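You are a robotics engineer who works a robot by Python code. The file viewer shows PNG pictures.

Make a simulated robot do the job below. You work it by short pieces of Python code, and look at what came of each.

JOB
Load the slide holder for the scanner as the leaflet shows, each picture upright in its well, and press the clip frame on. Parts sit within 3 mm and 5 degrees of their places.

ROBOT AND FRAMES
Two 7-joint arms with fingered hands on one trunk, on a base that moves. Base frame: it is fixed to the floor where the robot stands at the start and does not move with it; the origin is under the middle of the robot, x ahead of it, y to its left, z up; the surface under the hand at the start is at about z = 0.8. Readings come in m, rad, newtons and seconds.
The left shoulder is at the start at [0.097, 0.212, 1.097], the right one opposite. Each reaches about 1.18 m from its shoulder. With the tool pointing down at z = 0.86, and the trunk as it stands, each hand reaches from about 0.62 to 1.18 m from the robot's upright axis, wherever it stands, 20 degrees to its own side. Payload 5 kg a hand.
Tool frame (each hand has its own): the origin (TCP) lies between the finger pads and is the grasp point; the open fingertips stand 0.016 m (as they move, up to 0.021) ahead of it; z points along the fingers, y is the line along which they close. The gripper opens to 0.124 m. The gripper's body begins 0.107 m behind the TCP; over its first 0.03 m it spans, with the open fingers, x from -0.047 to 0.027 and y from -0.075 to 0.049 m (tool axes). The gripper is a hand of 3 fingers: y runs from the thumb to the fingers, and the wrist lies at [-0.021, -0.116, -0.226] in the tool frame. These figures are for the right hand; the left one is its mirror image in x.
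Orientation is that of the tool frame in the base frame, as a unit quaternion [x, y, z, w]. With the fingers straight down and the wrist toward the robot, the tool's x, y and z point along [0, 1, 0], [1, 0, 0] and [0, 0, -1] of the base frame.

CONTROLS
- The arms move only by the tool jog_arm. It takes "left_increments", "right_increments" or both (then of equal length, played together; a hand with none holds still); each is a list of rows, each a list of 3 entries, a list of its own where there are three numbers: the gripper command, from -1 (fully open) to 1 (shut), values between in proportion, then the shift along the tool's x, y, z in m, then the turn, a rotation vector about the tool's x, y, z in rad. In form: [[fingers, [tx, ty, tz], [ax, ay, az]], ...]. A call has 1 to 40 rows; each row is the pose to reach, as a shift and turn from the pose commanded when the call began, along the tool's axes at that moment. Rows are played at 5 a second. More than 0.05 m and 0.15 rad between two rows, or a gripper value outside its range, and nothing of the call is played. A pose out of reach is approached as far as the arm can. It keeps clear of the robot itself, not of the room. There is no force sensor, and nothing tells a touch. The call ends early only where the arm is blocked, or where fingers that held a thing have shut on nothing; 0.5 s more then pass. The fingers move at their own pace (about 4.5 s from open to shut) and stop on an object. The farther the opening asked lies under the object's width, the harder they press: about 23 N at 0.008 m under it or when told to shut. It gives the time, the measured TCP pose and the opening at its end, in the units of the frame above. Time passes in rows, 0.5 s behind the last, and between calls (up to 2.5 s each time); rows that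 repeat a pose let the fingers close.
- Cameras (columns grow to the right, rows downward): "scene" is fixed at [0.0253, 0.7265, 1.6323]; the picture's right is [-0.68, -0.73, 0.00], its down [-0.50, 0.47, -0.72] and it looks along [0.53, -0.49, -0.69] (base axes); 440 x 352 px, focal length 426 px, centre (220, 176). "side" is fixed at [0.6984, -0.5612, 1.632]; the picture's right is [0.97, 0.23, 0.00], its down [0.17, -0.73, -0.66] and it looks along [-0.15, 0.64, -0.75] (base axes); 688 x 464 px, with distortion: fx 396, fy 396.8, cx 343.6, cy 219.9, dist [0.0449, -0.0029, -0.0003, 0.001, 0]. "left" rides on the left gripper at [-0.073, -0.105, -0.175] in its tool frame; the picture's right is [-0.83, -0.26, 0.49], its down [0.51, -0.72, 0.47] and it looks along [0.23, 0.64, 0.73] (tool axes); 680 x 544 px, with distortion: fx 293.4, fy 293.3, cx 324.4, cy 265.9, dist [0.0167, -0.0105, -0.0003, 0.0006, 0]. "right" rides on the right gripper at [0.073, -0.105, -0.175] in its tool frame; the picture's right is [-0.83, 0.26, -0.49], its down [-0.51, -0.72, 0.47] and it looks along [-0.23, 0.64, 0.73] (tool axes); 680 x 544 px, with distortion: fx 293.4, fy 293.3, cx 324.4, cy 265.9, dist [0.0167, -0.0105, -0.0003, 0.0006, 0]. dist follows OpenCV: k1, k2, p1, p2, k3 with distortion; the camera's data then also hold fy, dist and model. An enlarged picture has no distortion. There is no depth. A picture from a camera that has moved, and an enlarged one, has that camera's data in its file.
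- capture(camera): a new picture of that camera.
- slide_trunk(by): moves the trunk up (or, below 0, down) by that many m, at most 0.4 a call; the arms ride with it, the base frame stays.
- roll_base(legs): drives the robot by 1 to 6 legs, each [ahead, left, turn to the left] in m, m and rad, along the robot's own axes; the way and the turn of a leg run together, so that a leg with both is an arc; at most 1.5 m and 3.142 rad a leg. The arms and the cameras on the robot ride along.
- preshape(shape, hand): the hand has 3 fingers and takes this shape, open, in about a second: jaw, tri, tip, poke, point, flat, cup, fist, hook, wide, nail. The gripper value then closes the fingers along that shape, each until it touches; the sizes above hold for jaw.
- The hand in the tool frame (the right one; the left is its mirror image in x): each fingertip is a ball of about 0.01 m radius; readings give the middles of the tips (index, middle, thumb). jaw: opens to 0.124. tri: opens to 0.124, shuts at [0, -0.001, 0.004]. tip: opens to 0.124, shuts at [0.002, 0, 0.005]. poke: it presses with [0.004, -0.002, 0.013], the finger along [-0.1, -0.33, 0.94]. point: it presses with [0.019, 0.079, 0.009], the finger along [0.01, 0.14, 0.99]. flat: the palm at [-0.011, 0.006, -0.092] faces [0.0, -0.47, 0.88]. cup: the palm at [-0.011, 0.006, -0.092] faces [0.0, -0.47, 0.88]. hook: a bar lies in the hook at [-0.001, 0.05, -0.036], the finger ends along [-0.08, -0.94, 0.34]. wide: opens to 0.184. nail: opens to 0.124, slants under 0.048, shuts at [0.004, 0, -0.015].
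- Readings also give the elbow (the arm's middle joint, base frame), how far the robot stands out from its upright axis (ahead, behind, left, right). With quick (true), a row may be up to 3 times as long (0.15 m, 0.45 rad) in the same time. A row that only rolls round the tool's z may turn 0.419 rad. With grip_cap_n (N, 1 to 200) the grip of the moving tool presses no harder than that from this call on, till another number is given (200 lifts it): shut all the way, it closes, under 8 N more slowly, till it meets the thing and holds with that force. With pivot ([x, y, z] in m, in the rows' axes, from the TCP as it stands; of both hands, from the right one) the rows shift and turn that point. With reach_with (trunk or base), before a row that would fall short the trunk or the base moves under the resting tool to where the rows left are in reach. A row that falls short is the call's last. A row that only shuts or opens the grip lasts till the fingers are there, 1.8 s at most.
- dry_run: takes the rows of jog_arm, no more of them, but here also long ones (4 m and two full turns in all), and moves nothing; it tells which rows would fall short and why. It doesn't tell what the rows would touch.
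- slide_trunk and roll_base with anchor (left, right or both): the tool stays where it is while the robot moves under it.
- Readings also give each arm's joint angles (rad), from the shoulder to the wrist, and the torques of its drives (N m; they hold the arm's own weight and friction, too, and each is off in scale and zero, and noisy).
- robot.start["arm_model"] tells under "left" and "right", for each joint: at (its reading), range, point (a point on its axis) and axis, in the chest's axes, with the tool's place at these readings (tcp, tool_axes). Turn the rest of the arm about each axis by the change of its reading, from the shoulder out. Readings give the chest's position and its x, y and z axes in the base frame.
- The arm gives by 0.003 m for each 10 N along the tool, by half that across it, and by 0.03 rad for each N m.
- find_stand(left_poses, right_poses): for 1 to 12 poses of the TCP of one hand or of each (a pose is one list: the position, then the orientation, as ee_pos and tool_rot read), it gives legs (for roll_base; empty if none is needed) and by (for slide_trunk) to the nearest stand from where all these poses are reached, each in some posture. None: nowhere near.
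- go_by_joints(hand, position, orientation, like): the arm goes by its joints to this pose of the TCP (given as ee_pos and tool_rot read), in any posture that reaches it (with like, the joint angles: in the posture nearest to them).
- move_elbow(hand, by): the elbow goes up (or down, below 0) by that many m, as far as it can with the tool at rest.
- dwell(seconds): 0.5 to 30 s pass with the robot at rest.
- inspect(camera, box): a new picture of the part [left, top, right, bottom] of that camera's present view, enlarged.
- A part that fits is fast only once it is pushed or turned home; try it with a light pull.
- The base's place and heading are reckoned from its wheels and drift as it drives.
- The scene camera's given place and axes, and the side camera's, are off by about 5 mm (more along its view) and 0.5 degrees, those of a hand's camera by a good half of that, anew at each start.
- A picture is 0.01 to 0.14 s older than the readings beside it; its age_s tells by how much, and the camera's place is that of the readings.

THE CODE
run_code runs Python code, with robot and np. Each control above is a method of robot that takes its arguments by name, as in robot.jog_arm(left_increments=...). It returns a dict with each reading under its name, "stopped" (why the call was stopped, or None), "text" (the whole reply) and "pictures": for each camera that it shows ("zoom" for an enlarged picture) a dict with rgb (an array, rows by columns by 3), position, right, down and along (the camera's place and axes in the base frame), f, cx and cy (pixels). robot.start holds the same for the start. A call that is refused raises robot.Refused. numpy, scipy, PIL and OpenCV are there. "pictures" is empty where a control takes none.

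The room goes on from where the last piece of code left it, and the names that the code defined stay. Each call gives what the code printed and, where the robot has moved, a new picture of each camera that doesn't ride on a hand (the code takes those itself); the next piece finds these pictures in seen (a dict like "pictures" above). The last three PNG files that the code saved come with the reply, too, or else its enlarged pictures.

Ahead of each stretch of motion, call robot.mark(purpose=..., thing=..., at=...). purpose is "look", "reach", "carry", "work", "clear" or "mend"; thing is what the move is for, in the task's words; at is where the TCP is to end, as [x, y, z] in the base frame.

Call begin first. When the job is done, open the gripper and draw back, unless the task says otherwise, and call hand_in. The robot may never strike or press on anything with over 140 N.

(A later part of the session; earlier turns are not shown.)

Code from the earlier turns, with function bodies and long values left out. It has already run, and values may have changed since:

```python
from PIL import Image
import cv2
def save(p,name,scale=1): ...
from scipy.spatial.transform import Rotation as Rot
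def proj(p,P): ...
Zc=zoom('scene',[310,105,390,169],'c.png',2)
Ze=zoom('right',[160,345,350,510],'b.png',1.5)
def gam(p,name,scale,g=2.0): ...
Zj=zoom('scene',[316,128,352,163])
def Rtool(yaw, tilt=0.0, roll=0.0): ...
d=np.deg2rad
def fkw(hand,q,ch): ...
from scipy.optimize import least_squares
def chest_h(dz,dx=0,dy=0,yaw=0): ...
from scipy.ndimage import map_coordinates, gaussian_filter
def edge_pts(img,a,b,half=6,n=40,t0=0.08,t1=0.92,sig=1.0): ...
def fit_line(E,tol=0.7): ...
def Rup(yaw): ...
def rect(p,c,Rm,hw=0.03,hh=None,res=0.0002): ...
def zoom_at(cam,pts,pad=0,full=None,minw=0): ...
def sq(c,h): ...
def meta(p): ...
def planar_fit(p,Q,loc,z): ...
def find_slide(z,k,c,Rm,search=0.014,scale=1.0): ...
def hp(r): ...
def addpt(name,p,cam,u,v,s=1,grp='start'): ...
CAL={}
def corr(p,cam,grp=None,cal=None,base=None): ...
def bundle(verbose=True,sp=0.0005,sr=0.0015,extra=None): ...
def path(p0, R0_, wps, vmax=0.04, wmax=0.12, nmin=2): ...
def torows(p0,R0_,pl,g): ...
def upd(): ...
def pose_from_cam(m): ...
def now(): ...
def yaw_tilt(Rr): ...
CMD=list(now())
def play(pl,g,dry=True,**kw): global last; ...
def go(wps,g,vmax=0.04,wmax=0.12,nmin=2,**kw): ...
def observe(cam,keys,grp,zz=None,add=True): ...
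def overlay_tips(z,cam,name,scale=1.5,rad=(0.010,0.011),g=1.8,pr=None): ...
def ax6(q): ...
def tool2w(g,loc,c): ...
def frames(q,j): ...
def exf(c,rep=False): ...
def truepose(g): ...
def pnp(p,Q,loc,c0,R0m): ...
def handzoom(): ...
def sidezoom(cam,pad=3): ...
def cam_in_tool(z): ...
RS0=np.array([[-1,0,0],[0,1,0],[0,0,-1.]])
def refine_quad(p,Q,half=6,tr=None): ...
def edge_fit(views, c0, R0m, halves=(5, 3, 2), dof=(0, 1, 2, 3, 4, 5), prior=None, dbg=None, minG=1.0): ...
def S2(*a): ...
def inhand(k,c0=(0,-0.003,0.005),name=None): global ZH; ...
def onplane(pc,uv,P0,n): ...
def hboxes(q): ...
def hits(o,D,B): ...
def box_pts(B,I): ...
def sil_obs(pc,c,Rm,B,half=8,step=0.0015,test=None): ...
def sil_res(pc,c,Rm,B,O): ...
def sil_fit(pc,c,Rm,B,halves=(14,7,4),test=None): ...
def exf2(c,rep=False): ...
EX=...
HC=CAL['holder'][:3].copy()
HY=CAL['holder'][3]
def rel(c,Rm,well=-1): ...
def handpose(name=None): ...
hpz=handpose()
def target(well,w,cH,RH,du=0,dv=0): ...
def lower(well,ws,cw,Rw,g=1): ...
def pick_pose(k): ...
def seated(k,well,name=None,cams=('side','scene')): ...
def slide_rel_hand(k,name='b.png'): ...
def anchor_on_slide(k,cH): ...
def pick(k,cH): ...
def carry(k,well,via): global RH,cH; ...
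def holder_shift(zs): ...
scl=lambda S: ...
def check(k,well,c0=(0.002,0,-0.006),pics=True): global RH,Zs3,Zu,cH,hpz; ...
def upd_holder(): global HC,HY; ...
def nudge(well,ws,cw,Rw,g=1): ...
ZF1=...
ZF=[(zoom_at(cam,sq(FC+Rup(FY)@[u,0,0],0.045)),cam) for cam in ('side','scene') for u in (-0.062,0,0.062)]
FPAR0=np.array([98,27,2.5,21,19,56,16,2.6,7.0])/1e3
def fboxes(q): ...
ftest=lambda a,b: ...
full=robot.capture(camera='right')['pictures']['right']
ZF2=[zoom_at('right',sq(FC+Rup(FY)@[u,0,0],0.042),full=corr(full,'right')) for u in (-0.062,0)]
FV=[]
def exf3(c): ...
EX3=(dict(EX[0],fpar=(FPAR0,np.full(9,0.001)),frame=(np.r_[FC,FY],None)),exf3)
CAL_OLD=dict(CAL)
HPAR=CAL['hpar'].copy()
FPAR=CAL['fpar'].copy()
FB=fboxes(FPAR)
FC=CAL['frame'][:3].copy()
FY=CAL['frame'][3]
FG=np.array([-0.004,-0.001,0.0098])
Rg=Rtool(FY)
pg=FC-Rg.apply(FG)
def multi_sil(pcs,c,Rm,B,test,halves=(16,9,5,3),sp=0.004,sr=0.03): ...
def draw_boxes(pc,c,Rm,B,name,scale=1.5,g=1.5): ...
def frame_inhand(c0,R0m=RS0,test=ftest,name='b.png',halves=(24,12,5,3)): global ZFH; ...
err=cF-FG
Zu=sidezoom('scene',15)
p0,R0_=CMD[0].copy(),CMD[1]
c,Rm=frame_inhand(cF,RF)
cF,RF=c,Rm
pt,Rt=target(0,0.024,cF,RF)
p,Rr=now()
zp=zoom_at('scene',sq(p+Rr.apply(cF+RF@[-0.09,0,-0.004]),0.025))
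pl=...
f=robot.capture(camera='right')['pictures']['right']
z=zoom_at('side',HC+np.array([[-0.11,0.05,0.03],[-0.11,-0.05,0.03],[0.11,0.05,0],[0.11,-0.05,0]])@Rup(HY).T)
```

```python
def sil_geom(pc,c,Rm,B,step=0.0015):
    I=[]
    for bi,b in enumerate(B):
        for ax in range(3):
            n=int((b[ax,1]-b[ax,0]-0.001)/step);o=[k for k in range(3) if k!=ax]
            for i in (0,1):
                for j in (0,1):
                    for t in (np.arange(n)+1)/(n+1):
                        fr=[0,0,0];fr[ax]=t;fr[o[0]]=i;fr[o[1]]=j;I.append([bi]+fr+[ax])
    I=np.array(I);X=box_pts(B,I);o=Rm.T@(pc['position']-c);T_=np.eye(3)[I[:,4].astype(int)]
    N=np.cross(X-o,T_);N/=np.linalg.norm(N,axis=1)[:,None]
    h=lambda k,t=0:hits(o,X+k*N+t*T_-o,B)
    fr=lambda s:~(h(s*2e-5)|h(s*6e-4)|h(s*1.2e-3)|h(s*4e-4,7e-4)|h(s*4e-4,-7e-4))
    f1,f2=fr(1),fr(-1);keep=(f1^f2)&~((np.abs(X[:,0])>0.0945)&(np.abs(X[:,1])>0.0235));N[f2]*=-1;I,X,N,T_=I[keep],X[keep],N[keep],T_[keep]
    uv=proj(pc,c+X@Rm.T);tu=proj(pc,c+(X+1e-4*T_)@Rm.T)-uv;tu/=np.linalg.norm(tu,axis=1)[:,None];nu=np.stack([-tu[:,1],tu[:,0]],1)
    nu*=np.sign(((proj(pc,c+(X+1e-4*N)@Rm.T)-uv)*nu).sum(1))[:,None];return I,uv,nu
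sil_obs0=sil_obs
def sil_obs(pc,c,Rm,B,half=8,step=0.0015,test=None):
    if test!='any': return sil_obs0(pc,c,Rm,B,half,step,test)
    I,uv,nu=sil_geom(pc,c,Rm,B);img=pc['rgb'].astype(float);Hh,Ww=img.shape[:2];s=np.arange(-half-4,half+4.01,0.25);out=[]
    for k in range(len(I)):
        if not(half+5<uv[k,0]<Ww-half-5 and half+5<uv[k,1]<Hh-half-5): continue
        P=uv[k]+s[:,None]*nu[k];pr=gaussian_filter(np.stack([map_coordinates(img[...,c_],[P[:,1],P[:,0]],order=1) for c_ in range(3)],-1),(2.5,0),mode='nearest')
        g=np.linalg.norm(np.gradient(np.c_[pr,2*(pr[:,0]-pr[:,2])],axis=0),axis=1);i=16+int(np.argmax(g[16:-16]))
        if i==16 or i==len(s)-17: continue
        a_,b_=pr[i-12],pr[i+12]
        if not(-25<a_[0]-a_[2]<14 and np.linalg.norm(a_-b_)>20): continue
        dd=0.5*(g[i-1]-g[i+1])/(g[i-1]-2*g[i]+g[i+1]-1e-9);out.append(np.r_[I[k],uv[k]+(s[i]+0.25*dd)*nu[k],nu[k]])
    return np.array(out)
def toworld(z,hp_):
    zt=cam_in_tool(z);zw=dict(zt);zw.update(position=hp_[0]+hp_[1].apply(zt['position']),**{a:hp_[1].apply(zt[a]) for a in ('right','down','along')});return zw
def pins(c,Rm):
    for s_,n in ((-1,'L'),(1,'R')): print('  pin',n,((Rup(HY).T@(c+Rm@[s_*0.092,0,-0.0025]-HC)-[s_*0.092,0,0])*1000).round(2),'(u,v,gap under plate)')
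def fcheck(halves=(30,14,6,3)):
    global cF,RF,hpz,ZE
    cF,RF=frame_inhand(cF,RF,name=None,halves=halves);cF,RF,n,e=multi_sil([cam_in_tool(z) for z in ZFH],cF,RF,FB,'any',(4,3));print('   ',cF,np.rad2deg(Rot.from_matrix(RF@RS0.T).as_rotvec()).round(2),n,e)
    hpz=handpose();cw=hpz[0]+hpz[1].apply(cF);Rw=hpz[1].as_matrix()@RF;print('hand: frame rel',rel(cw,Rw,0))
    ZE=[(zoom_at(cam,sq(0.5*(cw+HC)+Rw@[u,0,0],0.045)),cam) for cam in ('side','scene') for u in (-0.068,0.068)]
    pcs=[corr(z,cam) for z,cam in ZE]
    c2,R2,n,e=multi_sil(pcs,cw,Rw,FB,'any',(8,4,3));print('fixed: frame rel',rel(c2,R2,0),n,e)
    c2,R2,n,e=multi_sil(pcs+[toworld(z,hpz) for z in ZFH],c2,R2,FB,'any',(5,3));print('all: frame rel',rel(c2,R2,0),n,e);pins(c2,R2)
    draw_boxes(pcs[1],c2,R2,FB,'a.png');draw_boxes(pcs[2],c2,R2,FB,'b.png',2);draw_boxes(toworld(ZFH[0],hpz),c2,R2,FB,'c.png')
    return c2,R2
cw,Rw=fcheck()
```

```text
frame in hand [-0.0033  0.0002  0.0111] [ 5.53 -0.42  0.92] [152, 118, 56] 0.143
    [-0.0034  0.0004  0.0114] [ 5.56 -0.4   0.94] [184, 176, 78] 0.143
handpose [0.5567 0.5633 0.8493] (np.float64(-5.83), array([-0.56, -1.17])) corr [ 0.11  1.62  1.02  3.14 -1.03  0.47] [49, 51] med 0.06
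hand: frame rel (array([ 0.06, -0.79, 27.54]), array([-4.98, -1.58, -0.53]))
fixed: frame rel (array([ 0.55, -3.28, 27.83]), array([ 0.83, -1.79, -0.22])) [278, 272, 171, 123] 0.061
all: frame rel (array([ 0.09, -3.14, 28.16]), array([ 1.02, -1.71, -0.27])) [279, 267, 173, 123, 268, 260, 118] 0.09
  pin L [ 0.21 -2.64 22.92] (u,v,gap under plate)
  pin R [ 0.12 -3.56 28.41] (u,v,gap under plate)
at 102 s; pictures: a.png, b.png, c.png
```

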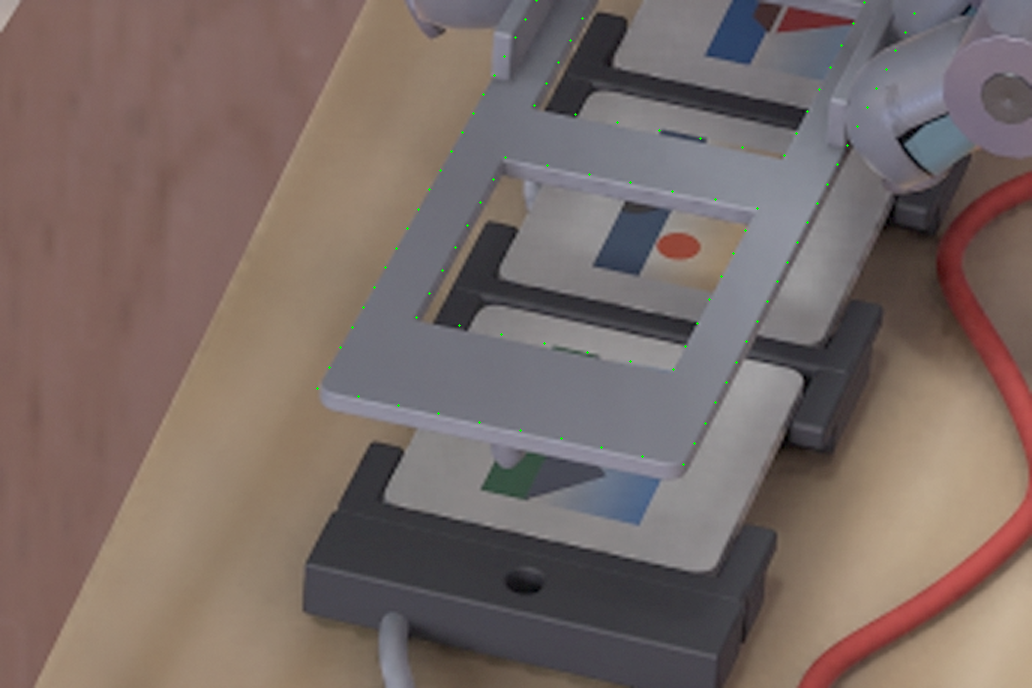

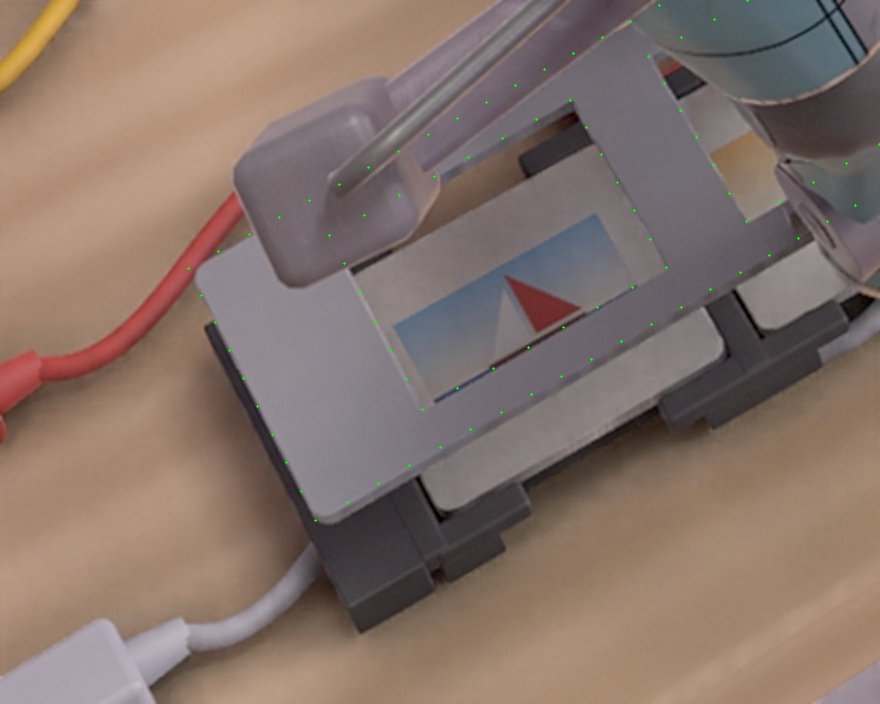

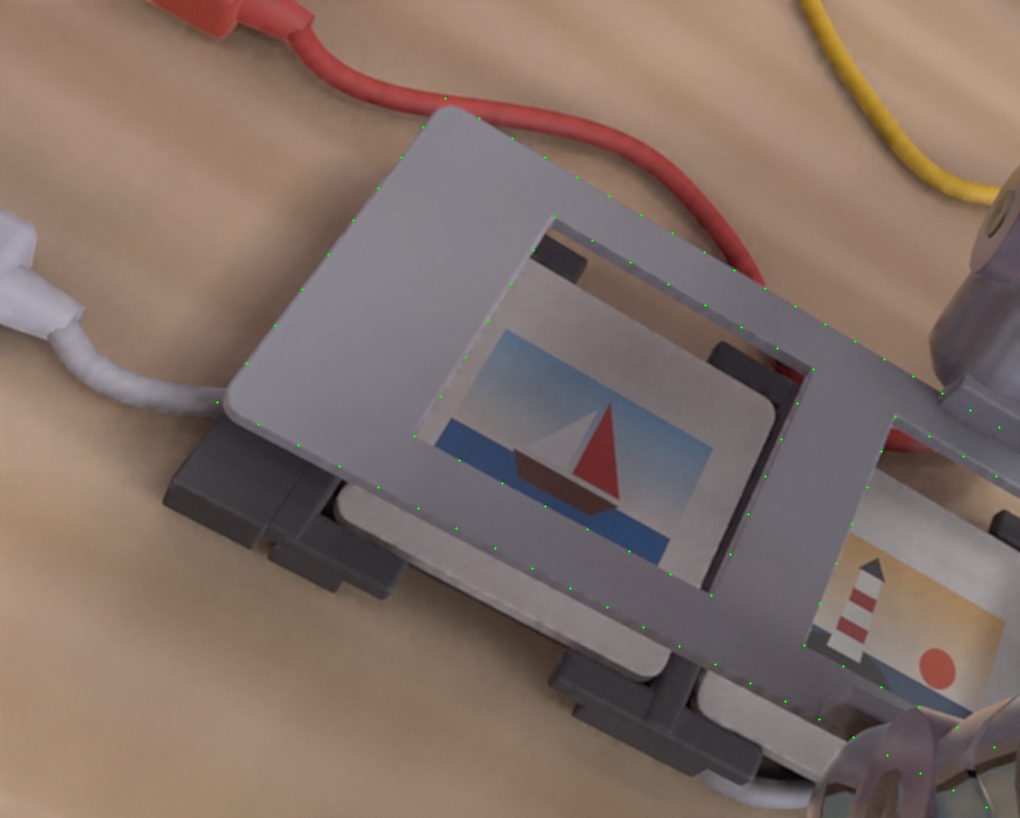

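```python
X=onplane(corr(*ZE[1]),(np.array([508,466])+0.5)/1.5-0.5,cw+Rw@[0.092,0,0],Rw[:,0]);print('pin tip',Rw.T@(X-cw))
def fcheck():
    global cF,RF,hpz,ZE,ZFH
    full=cam_in_tool(robot.capture(camera='right')['pictures']['right'])
    ZFH=[zoom_at('right',sq(np.array(cF)+[x,0,0],0.042),full=full) for x in (0.062,0,-0.065)]
    hpz=handpose();cw=hpz[0]+hpz[1].apply(cF);Rw=hpz[1].as_matrix()@RF
    ZE=[(zoom_at(cam,sq(0.5*(cw+HC)+Rw@[u,0,0],0.045)),cam) for cam in ('side','scene') for u in (-0.068,0.068)]
    pcs=[corr(z,cam) for z,cam in ZE];hs=[toworld(z,hpz) for z in ZFH]
    c2,R2,n,e=multi_sil(pcs,cw,Rw,FB,'any',(9,6,4,3));print('fixed: frame rel',rel(c2,R2,0),n,e);pins(c2,R2)
    c3,R3,n,e=multi_sil(hs,c2,R2,FB,'any',(5,3));print('hand: frame rel',rel(c3,R3,0),n,e)
    c2,R2,n,e=multi_sil(pcs+hs,c2,R2,FB,'any',(5,3));print('all: frame rel',rel(c2,R2,0),n,e);pins(c2,R2)
    cF=hpz[1].inv().apply(c2-hpz[0]);RF=hpz[1].inv().as_matrix()@R2;print('in hand',cF,np.rad2deg(Rot.from_matrix(RF@RS0.T).as_rotvec()).round(2))
    draw_boxes(pcs[1],c2,R2,FB,'a.png');draw_boxes(pcs[2],c2,R2,FB,'b.png',2);draw_boxes(hs[0],c2,R2,FB,'c.png')
    return c2,R2
cF=hpz[1].inv().apply(cw-hpz[0]);RF=hpz[1].inv().as_matrix()@Rw
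r=lower(0,(0.023,0.017,0.0135,0.0122),cw,Rw)
cw,Rw=fcheck()
```

```text
pin tip [ 0.092  -0.0001 -0.0109]
rows 4 stopped None t 103.4
 cmd [0.5599 0.5628 0.8334] (np.float64(-5.56), array([0.44, 0.56])) 
 cam [0.5597 0.5607 0.8326] (np.float64(-5.92), array([0.69, 0.24])) 
 read [0.5609, 0.5618, 0.8324] w 0.0481 [[0.008, 0.0334, 0.0047], [-0.0157, 0.0339, 0.0047], [0.0008, -0.0371, 0.0043]]
 q [1.456, 0.033, -1.546, 1.578, 0.459, -1.703, 1.749] tq [33.68, -8.06, 11.35, 5.77, -1.17, -0.23, 0.28] elbow [0.4658, 0.1069, 1.0712] L elbow [-0.2764, 0.6409, 0.9466] chest [0.0001, 0.2294, 1.3048]
handpose [0.5596 0.5623 0.8337] (np.float64(-5.91), array([0.7 , 0.29])) corr [-0.07  1.58  1.02  0.88  0.07  0.14] [38, 42] med 0.104
fixed: frame rel (array([ 0.93, -0.18, 12.27]), array([-0.42, -0.22, -0.25])) [226, 249, 208, 111] 0.059
  pin L [0.95 0.2  9.41] (u,v,gap under plate)
  pin R [ 0.94 -0.6  10.13] (u,v,gap under plate)
hand: frame rel (array([ 0.49, -0.44, 12.86]), array([-0.3 , -0.21, -0.19])) [187, 167, 100] 0.032
all: frame rel (array([ 0.72, -0.16, 12.27]), array([-0.21, -0.28, -0.25])) [227, 242, 206, 98, 187, 178, 100] 0.079
  pin L [0.74 0.22 9.33] (u,v,gap under plate)
  pin R [ 0.73 -0.57 10.21] (u,v,gap under plate)
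in hand [-0.0036 -0.0018  0.0109] [-0.49 -0.57  0.65]
at 103 s; pictures: scene, side, a.png, b.png, c.png
```

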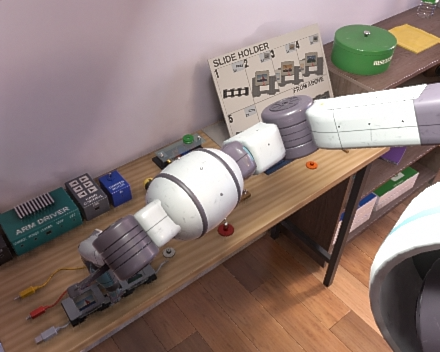

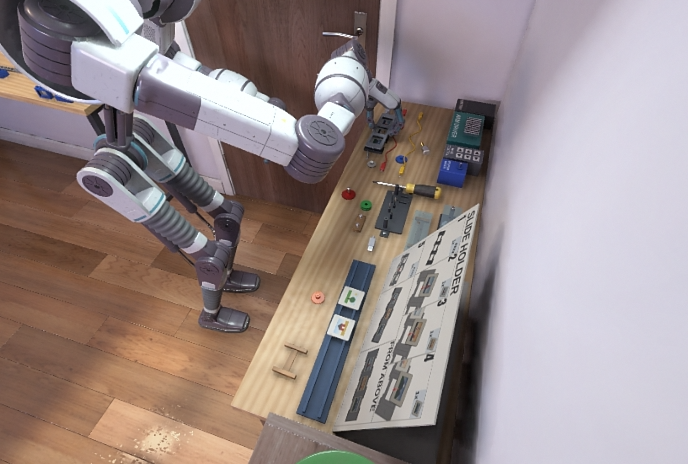

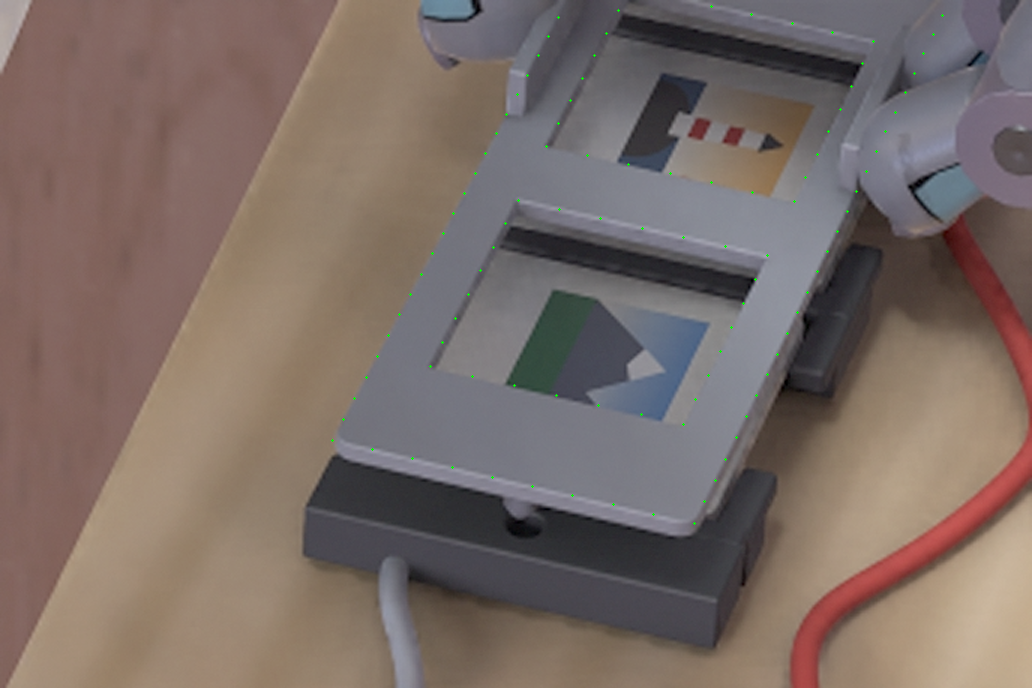

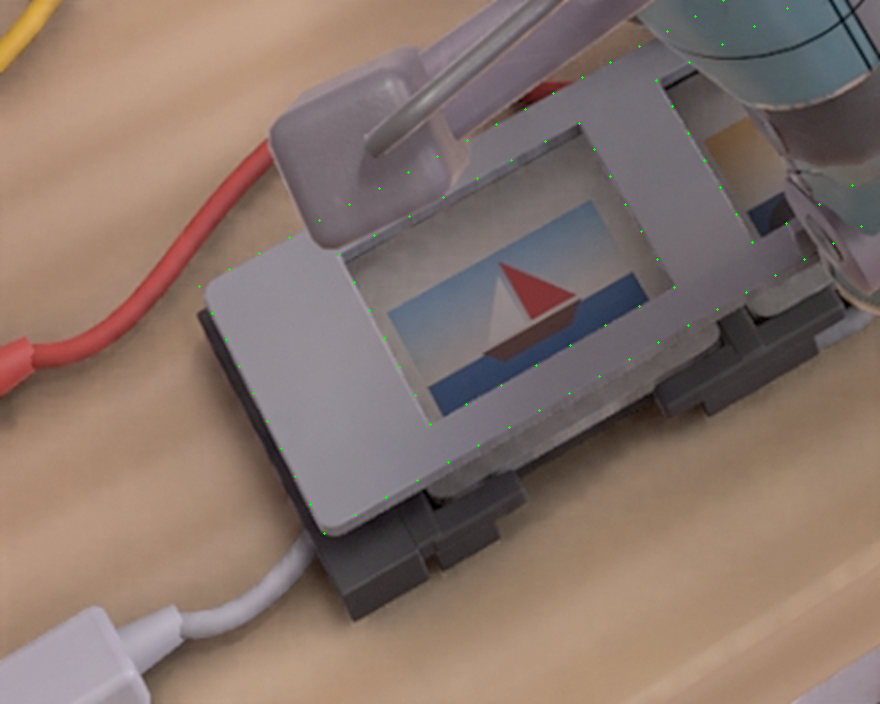

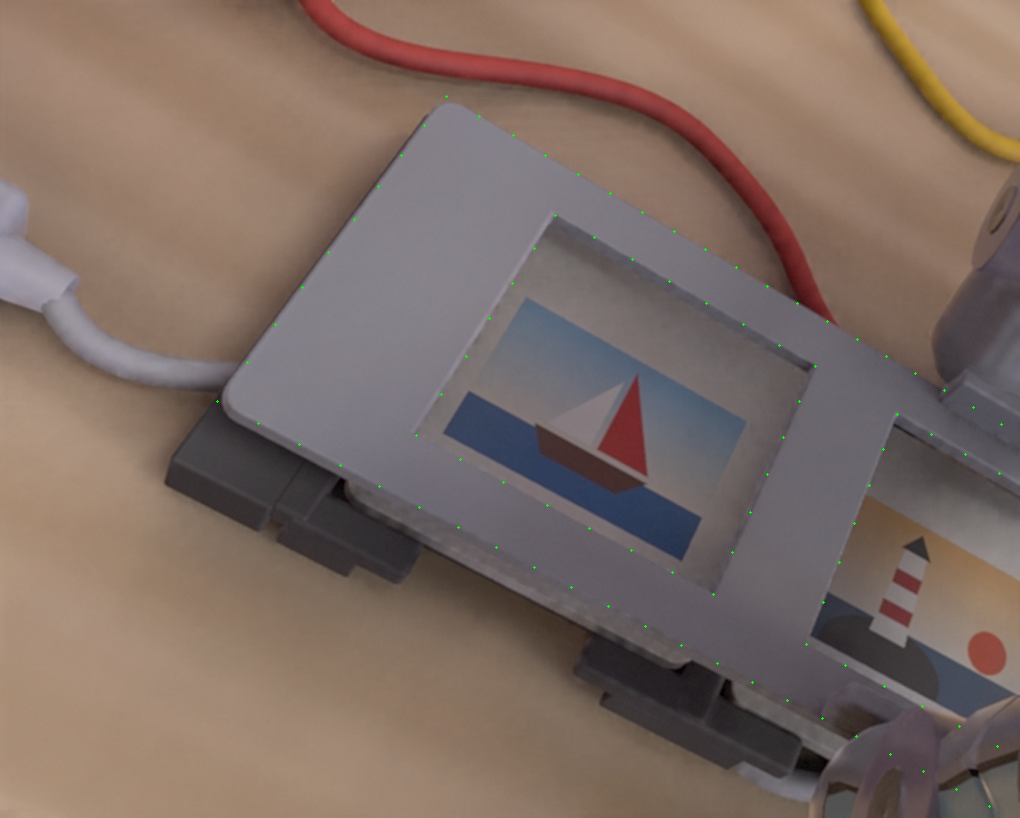

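```python
r=lower(0,(0.0115,0.0105,0.009,0.0075),cw,Rw)
upd_holder();cw,Rw=fcheck()
```

```text
rows 4 stopped None t 104.6
 cmd [0.5598 0.563  0.8289] (np.float64(-5.66), array([0.49, 0.57])) 
 cam [0.5605 0.5637 0.8284] (np.float64(-5.39), array([0.47, 0.65])) 
 read [0.5596, 0.5623, 0.8271] w 0.0484 [[0.0079, 0.0342, 0.0055], [-0.0157, 0.0339, 0.0047], [0.0002, -0.0367, 0.004]]
 q [1.45, 0.035, -1.552, 1.574, 0.447, -1.688, 1.747] tq [33.94, -8.53, 11.34, 6.12, -1.04, -0.3, 0.37] elbow [0.4673, 0.109, 1.0687] L elbow [-0.2764, 0.6409, 0.9466] chest [0.0, 0.2296, 1.3048]
holder shift mm,mrad [ 0.01  0.   -0.13] [41, 61, 31, 40]
holder shift mm,mrad [ 0.    0.01 -0.01] [39, 61, 31, 40]
holder [0.5576 0.5597 0.8104] -6.32
handpose [0.5605 0.5636 0.8288] (np.float64(-5.4), array([0.51, 0.62])) corr [ 0.02 -0.05  0.38 -0.5   0.76 -0.12] [41, 33] med 0.093
fixed: frame rel (array([-0.39,  0.89,  7.75]), array([-0.95, -1.36,  0.84])) [185, 250, 206, 94] 0.064
  pin L [-0.3  -0.51  3.08] (u,v,gap under plate)
  pin R [-0.37  2.22  7.42] (u,v,gap under plate)
hand: frame rel (array([-0.21,  0.26,  9.04]), array([-1.55, -0.97,  1.02])) [175, 170, 83] 0.078
all: frame rel (array([-0.38,  0.91,  7.79]), array([-0.85, -1.37,  0.84])) [186, 247, 204, 88, 182, 168, 81] 0.068
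  pin L [-0.28 -0.49  3.1 ] (u,v,gap under plate)
  pin R [-0.36  2.24  7.47] (u,v,gap under plate)
in hand [-0.004  -0.0016  0.0106] [ 0.36 -1.98  0.09]
at 105 s; pictures: scene, side, a.png, b.png, c.png
```

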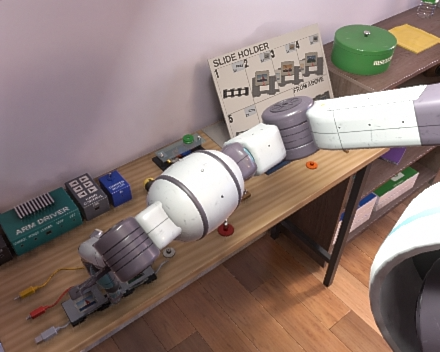

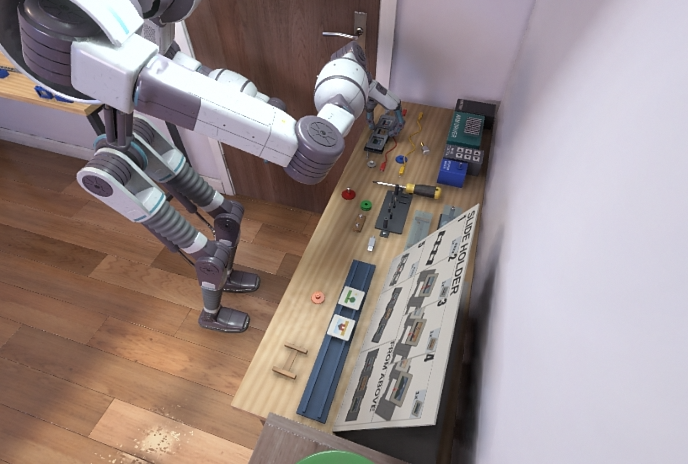

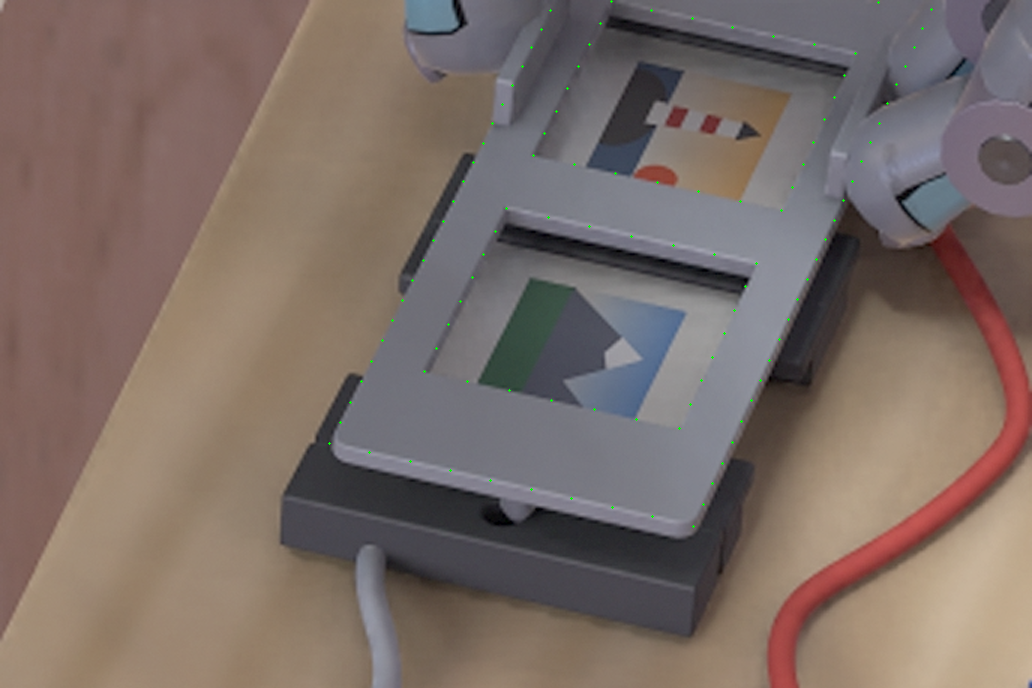

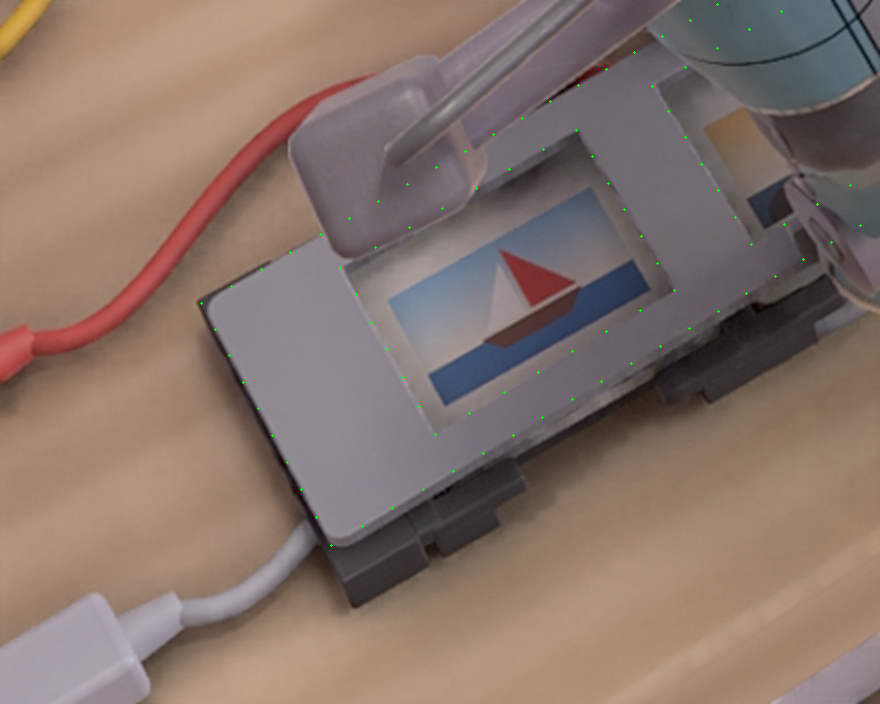

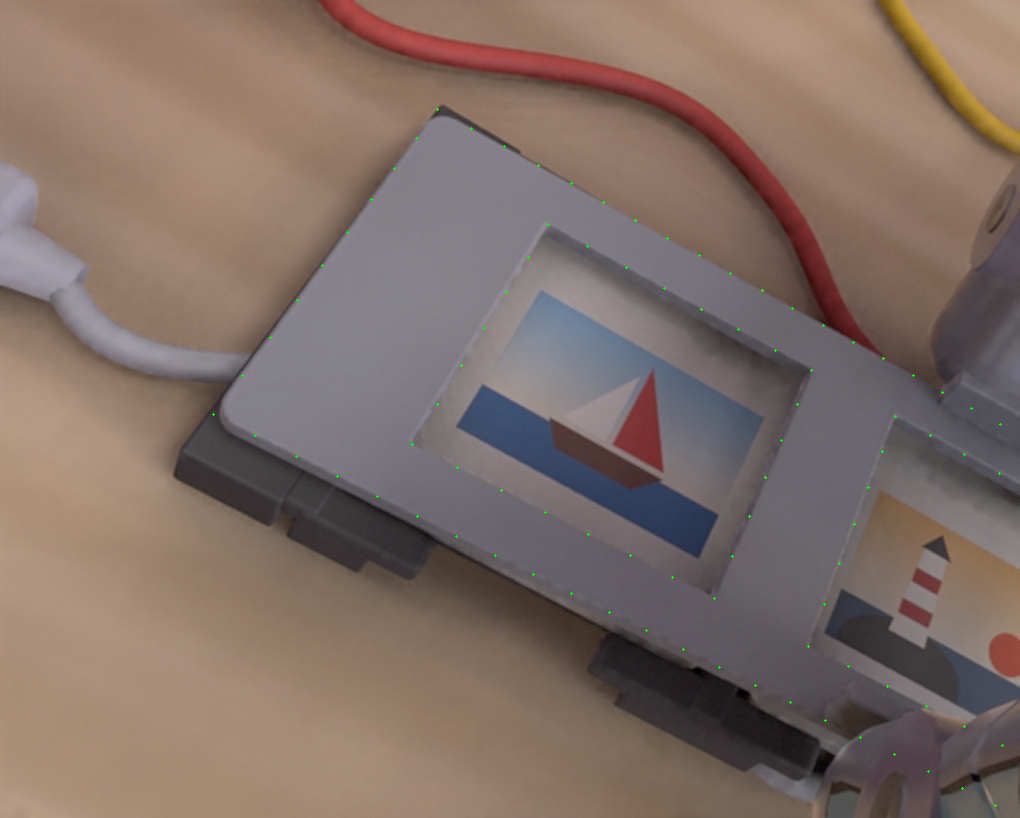

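```python
robot.mark(purpose='work',thing='clip frame',at=[float(x) for x in hpz[0]-[0.001,0,0.004]])
CMD[0],CMD[1]=hpz;p0,R0_=hpz
pl=[]
for t in (0.4,0.8,1):
    Rz=Rot.from_rotvec([0,0,-d(0.7)*t]);pl.append((cw+Rz.apply(p0-cw)+t*Rup(HY)@[0.0002,-0.0009,0],Rz*R0_))
r=play(pl,1)
upd_holder();cw,Rw=fcheck()
```

```text
rows 3 stopped None t 105.6
 cmd [0.5597 0.5635 0.8288] (np.float64(-6.1), array([0.51, 0.62])) 
 cam [0.5587 0.5623 0.8291] (np.float64(-6.18), array([0.46, 0.57])) 
 read [0.5581, 0.5619, 0.8277] w 0.0484 [[0.0079, 0.0342, 0.0055], [-0.0157, 0.0339, 0.0047], [0.0002, -0.0367, 0.004]]
 q [1.457, 0.033, -1.559, 1.574, 0.456, -1.693, 1.766] tq [33.19, -8.44, 11.3, 5.67, -1.03, -0.14, 0.22] elbow [0.4653, 0.1074, 1.0733] L elbow [-0.2764, 0.6409, 0.9466] chest [-0.0001, 0.2296, 1.3048]
holder shift mm,mrad [0.11 0.   0.44] [28, 65, 47, 37]
holder shift mm,mrad [-0.    0.    0.02] [29, 64, 45, 37]
holder [0.5577 0.5597 0.8104] -6.3
handpose [0.5595 0.5627 0.829 ] (np.float64(-6.03), array([0.45, 0.61])) corr [ 0.78  0.39 -0.11  0.65 -0.21  2.54] [34, 27] med 0.087
fixed: frame rel (array([ 0.44, -0.3 ,  7.33]), array([-0.91,  1.03,  0.13])) [188, 233, 162, 86] 0.083
  pin L [ 0.41 -0.54  6.49] (u,v,gap under plate)
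  pin R [ 0.38 -0.14  3.17] (u,v,gap under plate)
hand: frame rel (array([ 0.43, -1.24,  9.59]), array([-1.83,  1.79,  0.37])) [193, 198, 94] 0.1
all: frame rel (array([ 0.97, -0.2 ,  7.69]), array([-0.63,  1.06,  0.03])) [188, 260, 147, 104, 147, 185, 95] 0.099
  pin L [ 0.94 -0.27  6.89] (u,v,gap under plate)
  pin R [ 0.91 -0.19  3.5 ] (u,v,gap under plate)
in hand [-0.0043 -0.0016  0.0109] [0.18 0.45 0.23]
at 106 s; pictures: scene, side, a.png, b.png, c.png
```

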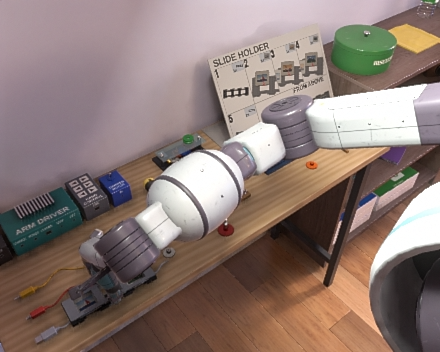

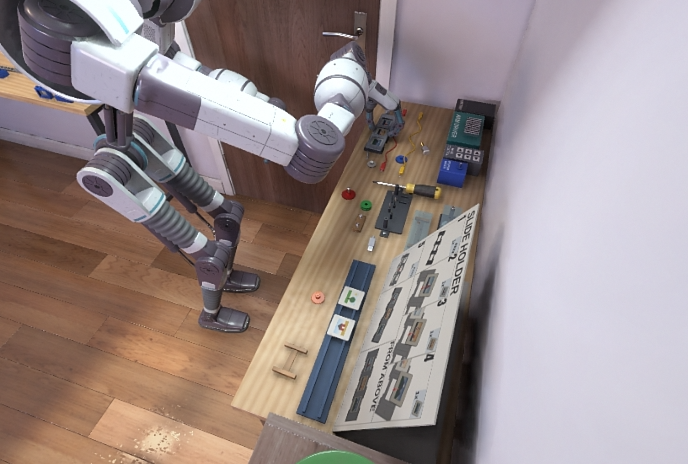

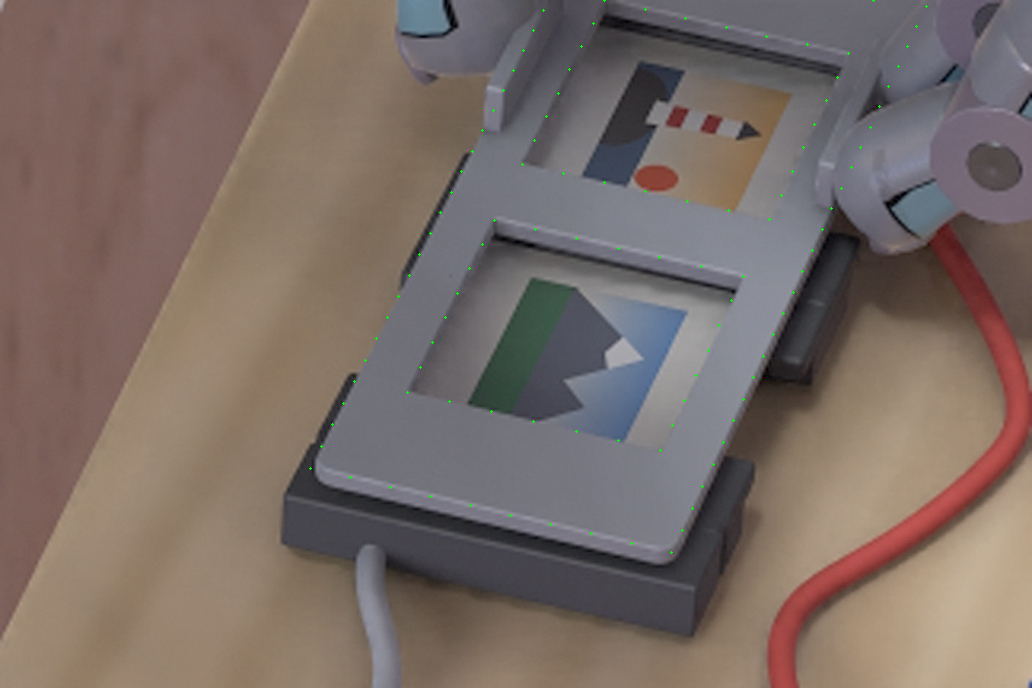

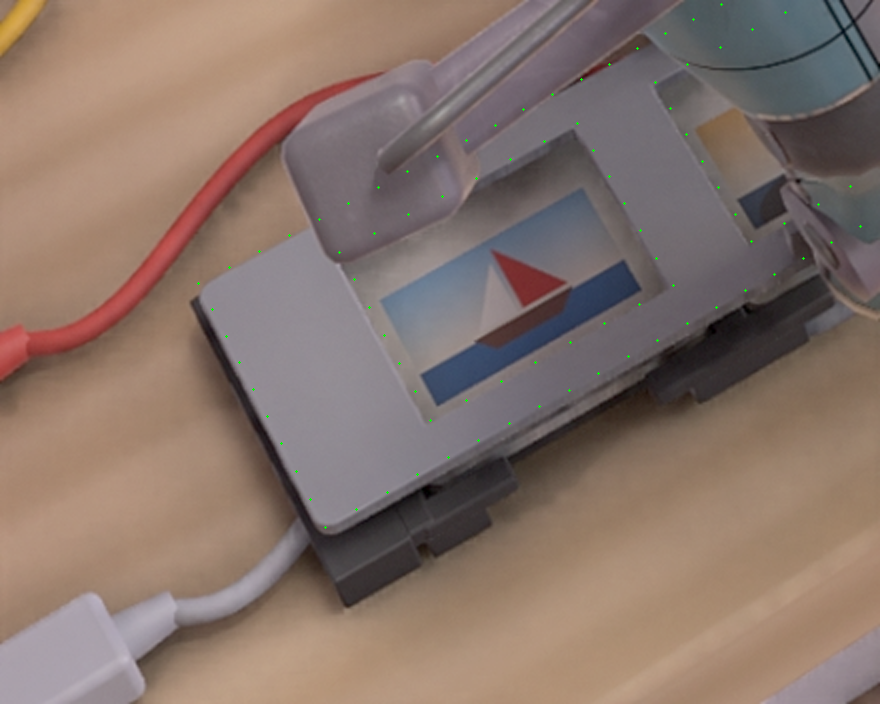

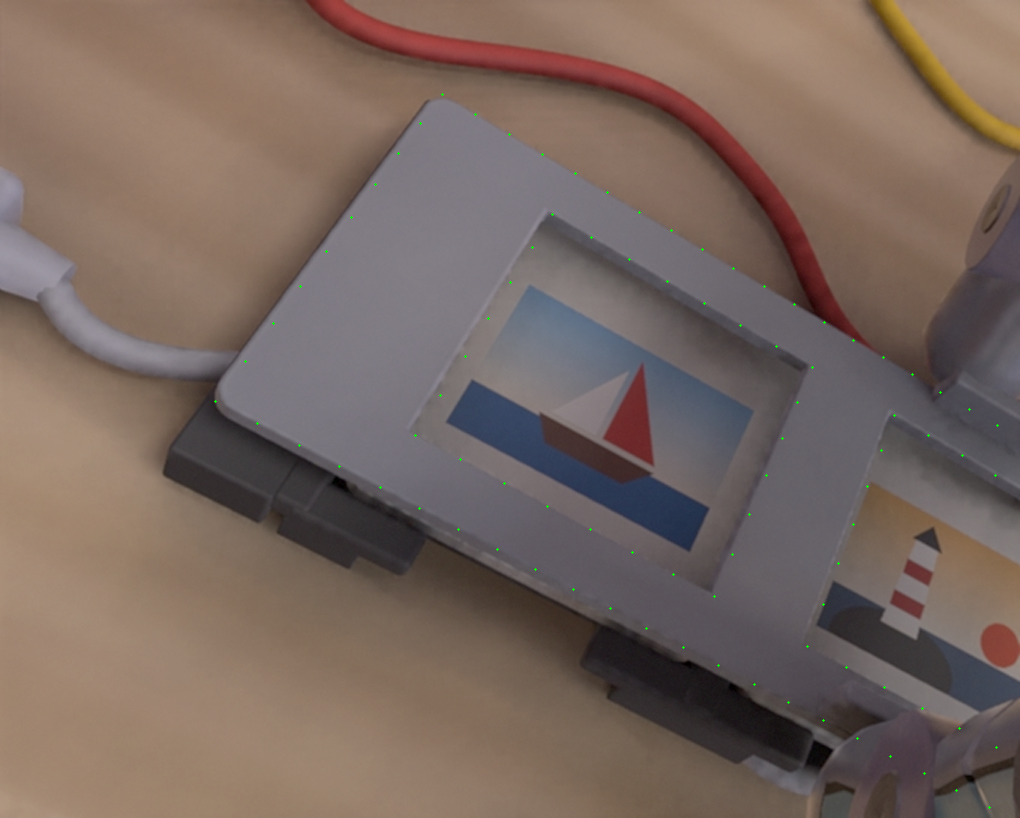

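```python
def score(pcs,c,Rm):
    n=0
    for pc in pcs:
        O=sil_obs(pc,c,Rm,FB,3,test='any')
        if len(O): n+=(np.abs(sil_res(pc,c,Rm,FB,O))<0.00015).sum()
    return n
def frame_multi(pcs,gaps):
    out=[]
    for gl,gr in gaps:
        c0=HC+[0,0,0.0025+(gl+gr)/2000];R0m=Rup(HY)@Rot.from_rotvec([0,(gl-gr)/184,0]).as_matrix()
        c2,R2,n,e=multi_sil(pcs,c0,R0m,FB,'any',(8,6,4,3));out.append((score(pcs,c2,R2),c2,R2));print(gl,gr,rel(c2,R2,0),out[-1][0],e)
    _,c2,R2=max(out,key=lambda o:o[0]);pins(c2,R2);return c2,R2
pcs=[corr(z,cam) for z,cam in ZE];hs=[toworld(z,hpz) for z in ZFH]
cw,Rw=frame_multi(pcs+hs,[(7.4,3),(5,4),(6,3)])
draw_boxes(pcs[1],cw,Rw,FB,'a.png');draw_boxes(pcs[2],cw,Rw,FB,'b.png',2);draw_boxes(hs[0],cw,Rw,FB,'c.png')
```

```text
7.4 3 (array([ 0.99, -0.21,  7.7 ]), array([-0.63,  1.06,  0.03])) 696 0.091
5 4 (array([ 0.99, -0.21,  7.7 ]), array([-0.62,  1.06,  0.03])) 696 0.091
6 3 (array([ 0.99, -0.21,  7.7 ]), array([-0.63,  1.06,  0.03])) 694 0.091
  pin L [ 0.96 -0.28  6.9 ] (u,v,gap under plate)
  pin R [ 0.93 -0.19  3.5 ] (u,v,gap under plate)
at 106 s; pictures: a.png, b.png, c.png
```

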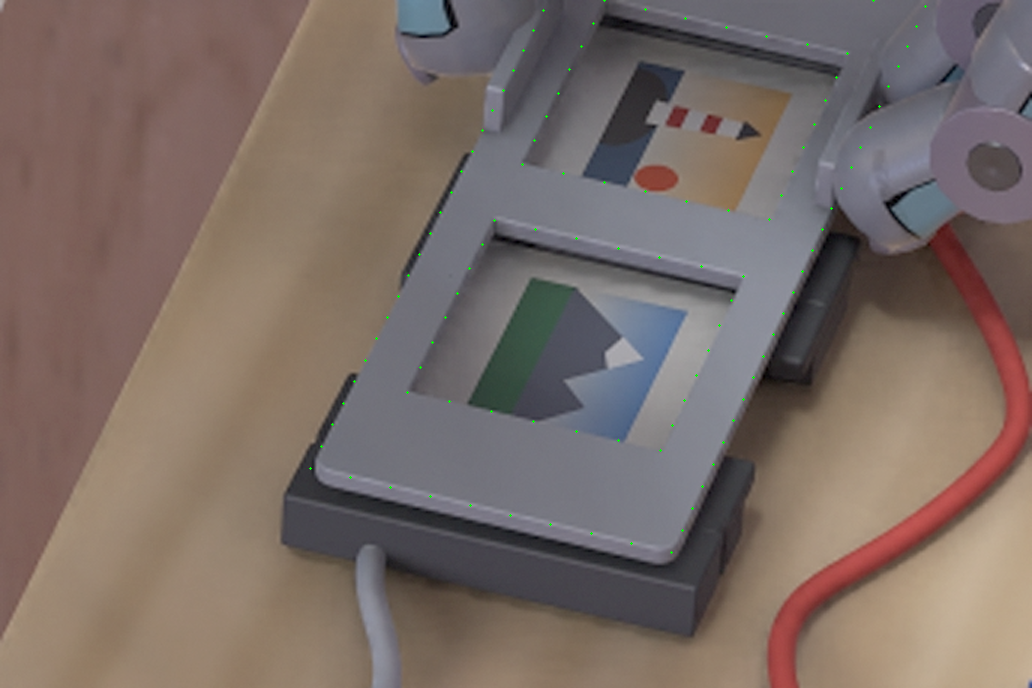

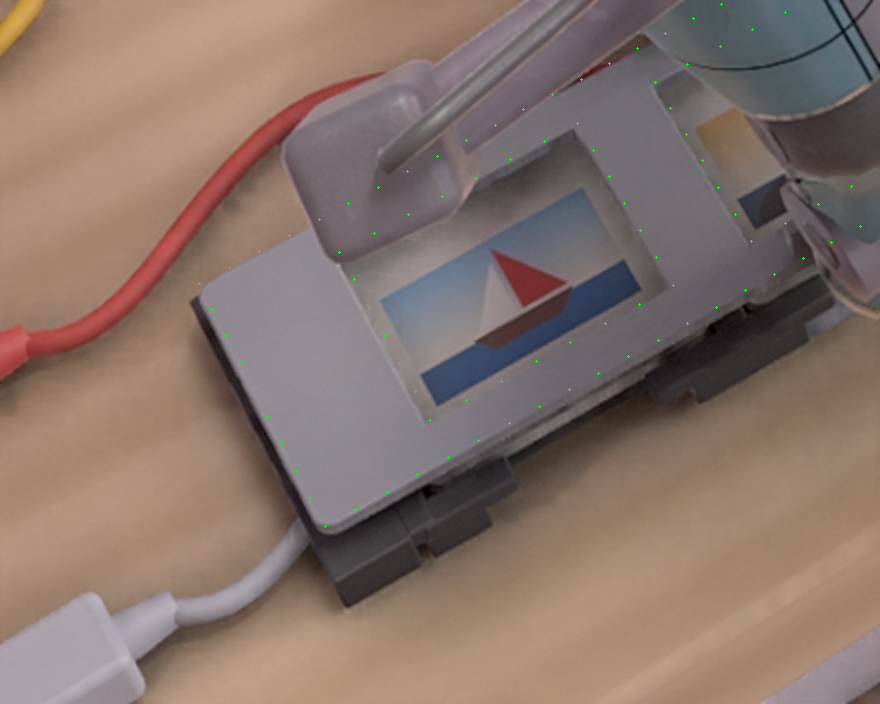

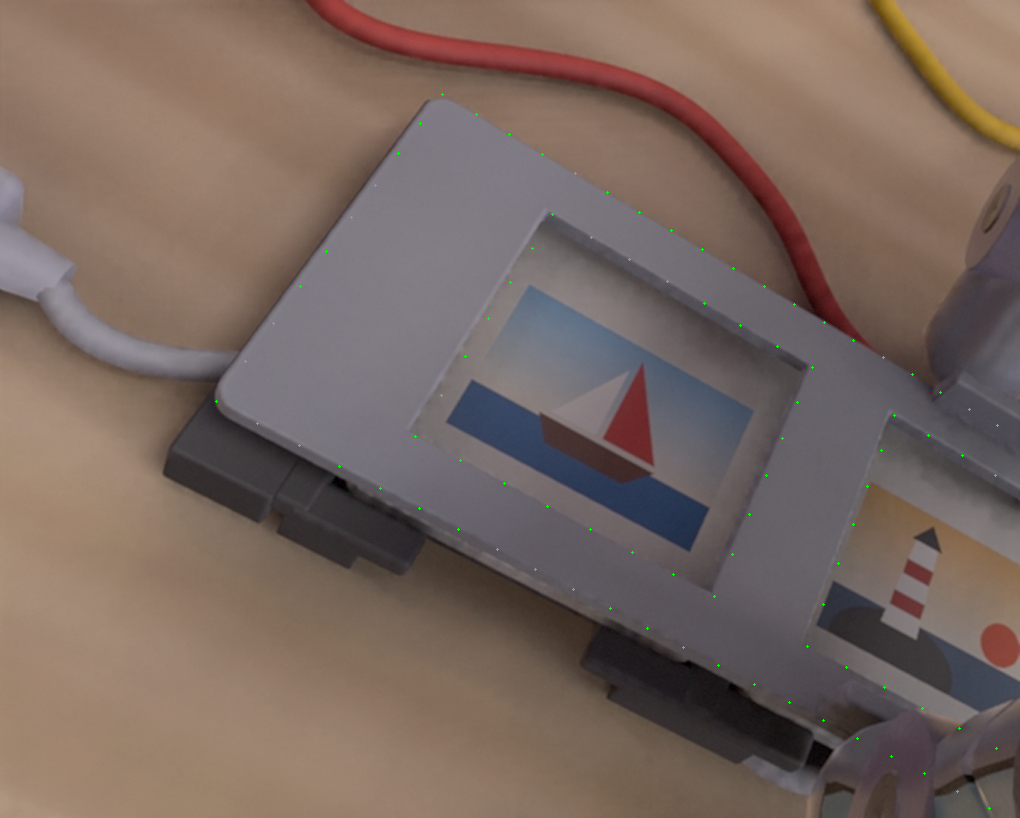

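```python
CMD[0],CMD[1]=hpz;p0,R0_=hpz
r=play([(p0+Rup(HY)@[0,0.0002,-z],R0_) for z in (0.001,0.0022,0.0034,0.0042)],1)
upd_holder();cw,Rw=fcheck()
```

```text
rows 4 stopped None t 106.7
 cmd [0.5597 0.5627 0.8248] (np.float64(-6.03), array([0.45, 0.61])) 
 cam [0.5609 0.5625 0.8234] (np.float64(-6.36), array([0.29, 0.78])) 
 read [0.5588, 0.563, 0.8224] w 0.0485 [[0.0081, 0.0337, 0.005], [-0.0157, 0.0339, 0.0047], [0.0002, -0.0367, 0.004]]
 q [1.45, 0.03, -1.562, 1.566, 0.449, -1.689, 1.766] tq [32.61, -7.9, 10.45, 4.96, -0.94, -0.3, 0.34] elbow [0.4627, 0.1106, 1.0719] L elbow [-0.2764, 0.6409, 0.9466] chest [-0.0003, 0.2295, 1.3048]
holder shift mm,mrad [ 0.02  0.13 -0.33] [47, 62, 32, 40]
holder shift mm,mrad [ 0.   -0.01 -0.08] [47, 62, 34, 41]
holder [0.5577 0.5598 0.8104] -6.32
handpose [0.56   0.5635 0.8246] (np.float64(-6.37), array([0.32, 0.68])) corr [-0.93  1.05  1.18 -1.71  0.69 -0.06] [54, 24] med 0.091
fixed: frame rel (array([0.25, 0.21, 3.83]), array([-0.59,  0.1 , -0.09])) [157, 210, 172, 117] 0.072
  pin L [0.24 0.33 1.48] (u,v,gap under plate)
  pin R [0.24 0.04 1.18] (u,v,gap under plate)
hand: frame rel (array([-0.12, -0.8 ,  5.47]), array([-1.32,  0.84,  0.28])) [220, 195, 85] 0.08
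all: frame rel (array([0.31, 0.14, 3.82]), array([-0.32,  0.09, -0.06])) [150, 215, 174, 126, 186, 196, 85] 0.086
  pin L [0.3  0.22 1.46] (u,v,gap under plate)
  pin R [0.3  0.04 1.17] (u,v,gap under plate)
in hand [-0.0044 -0.0017  0.0103] [ 0.   -0.59  0.01]
at 107 s; pictures: scene, side, a.png, b.png, c.png
```

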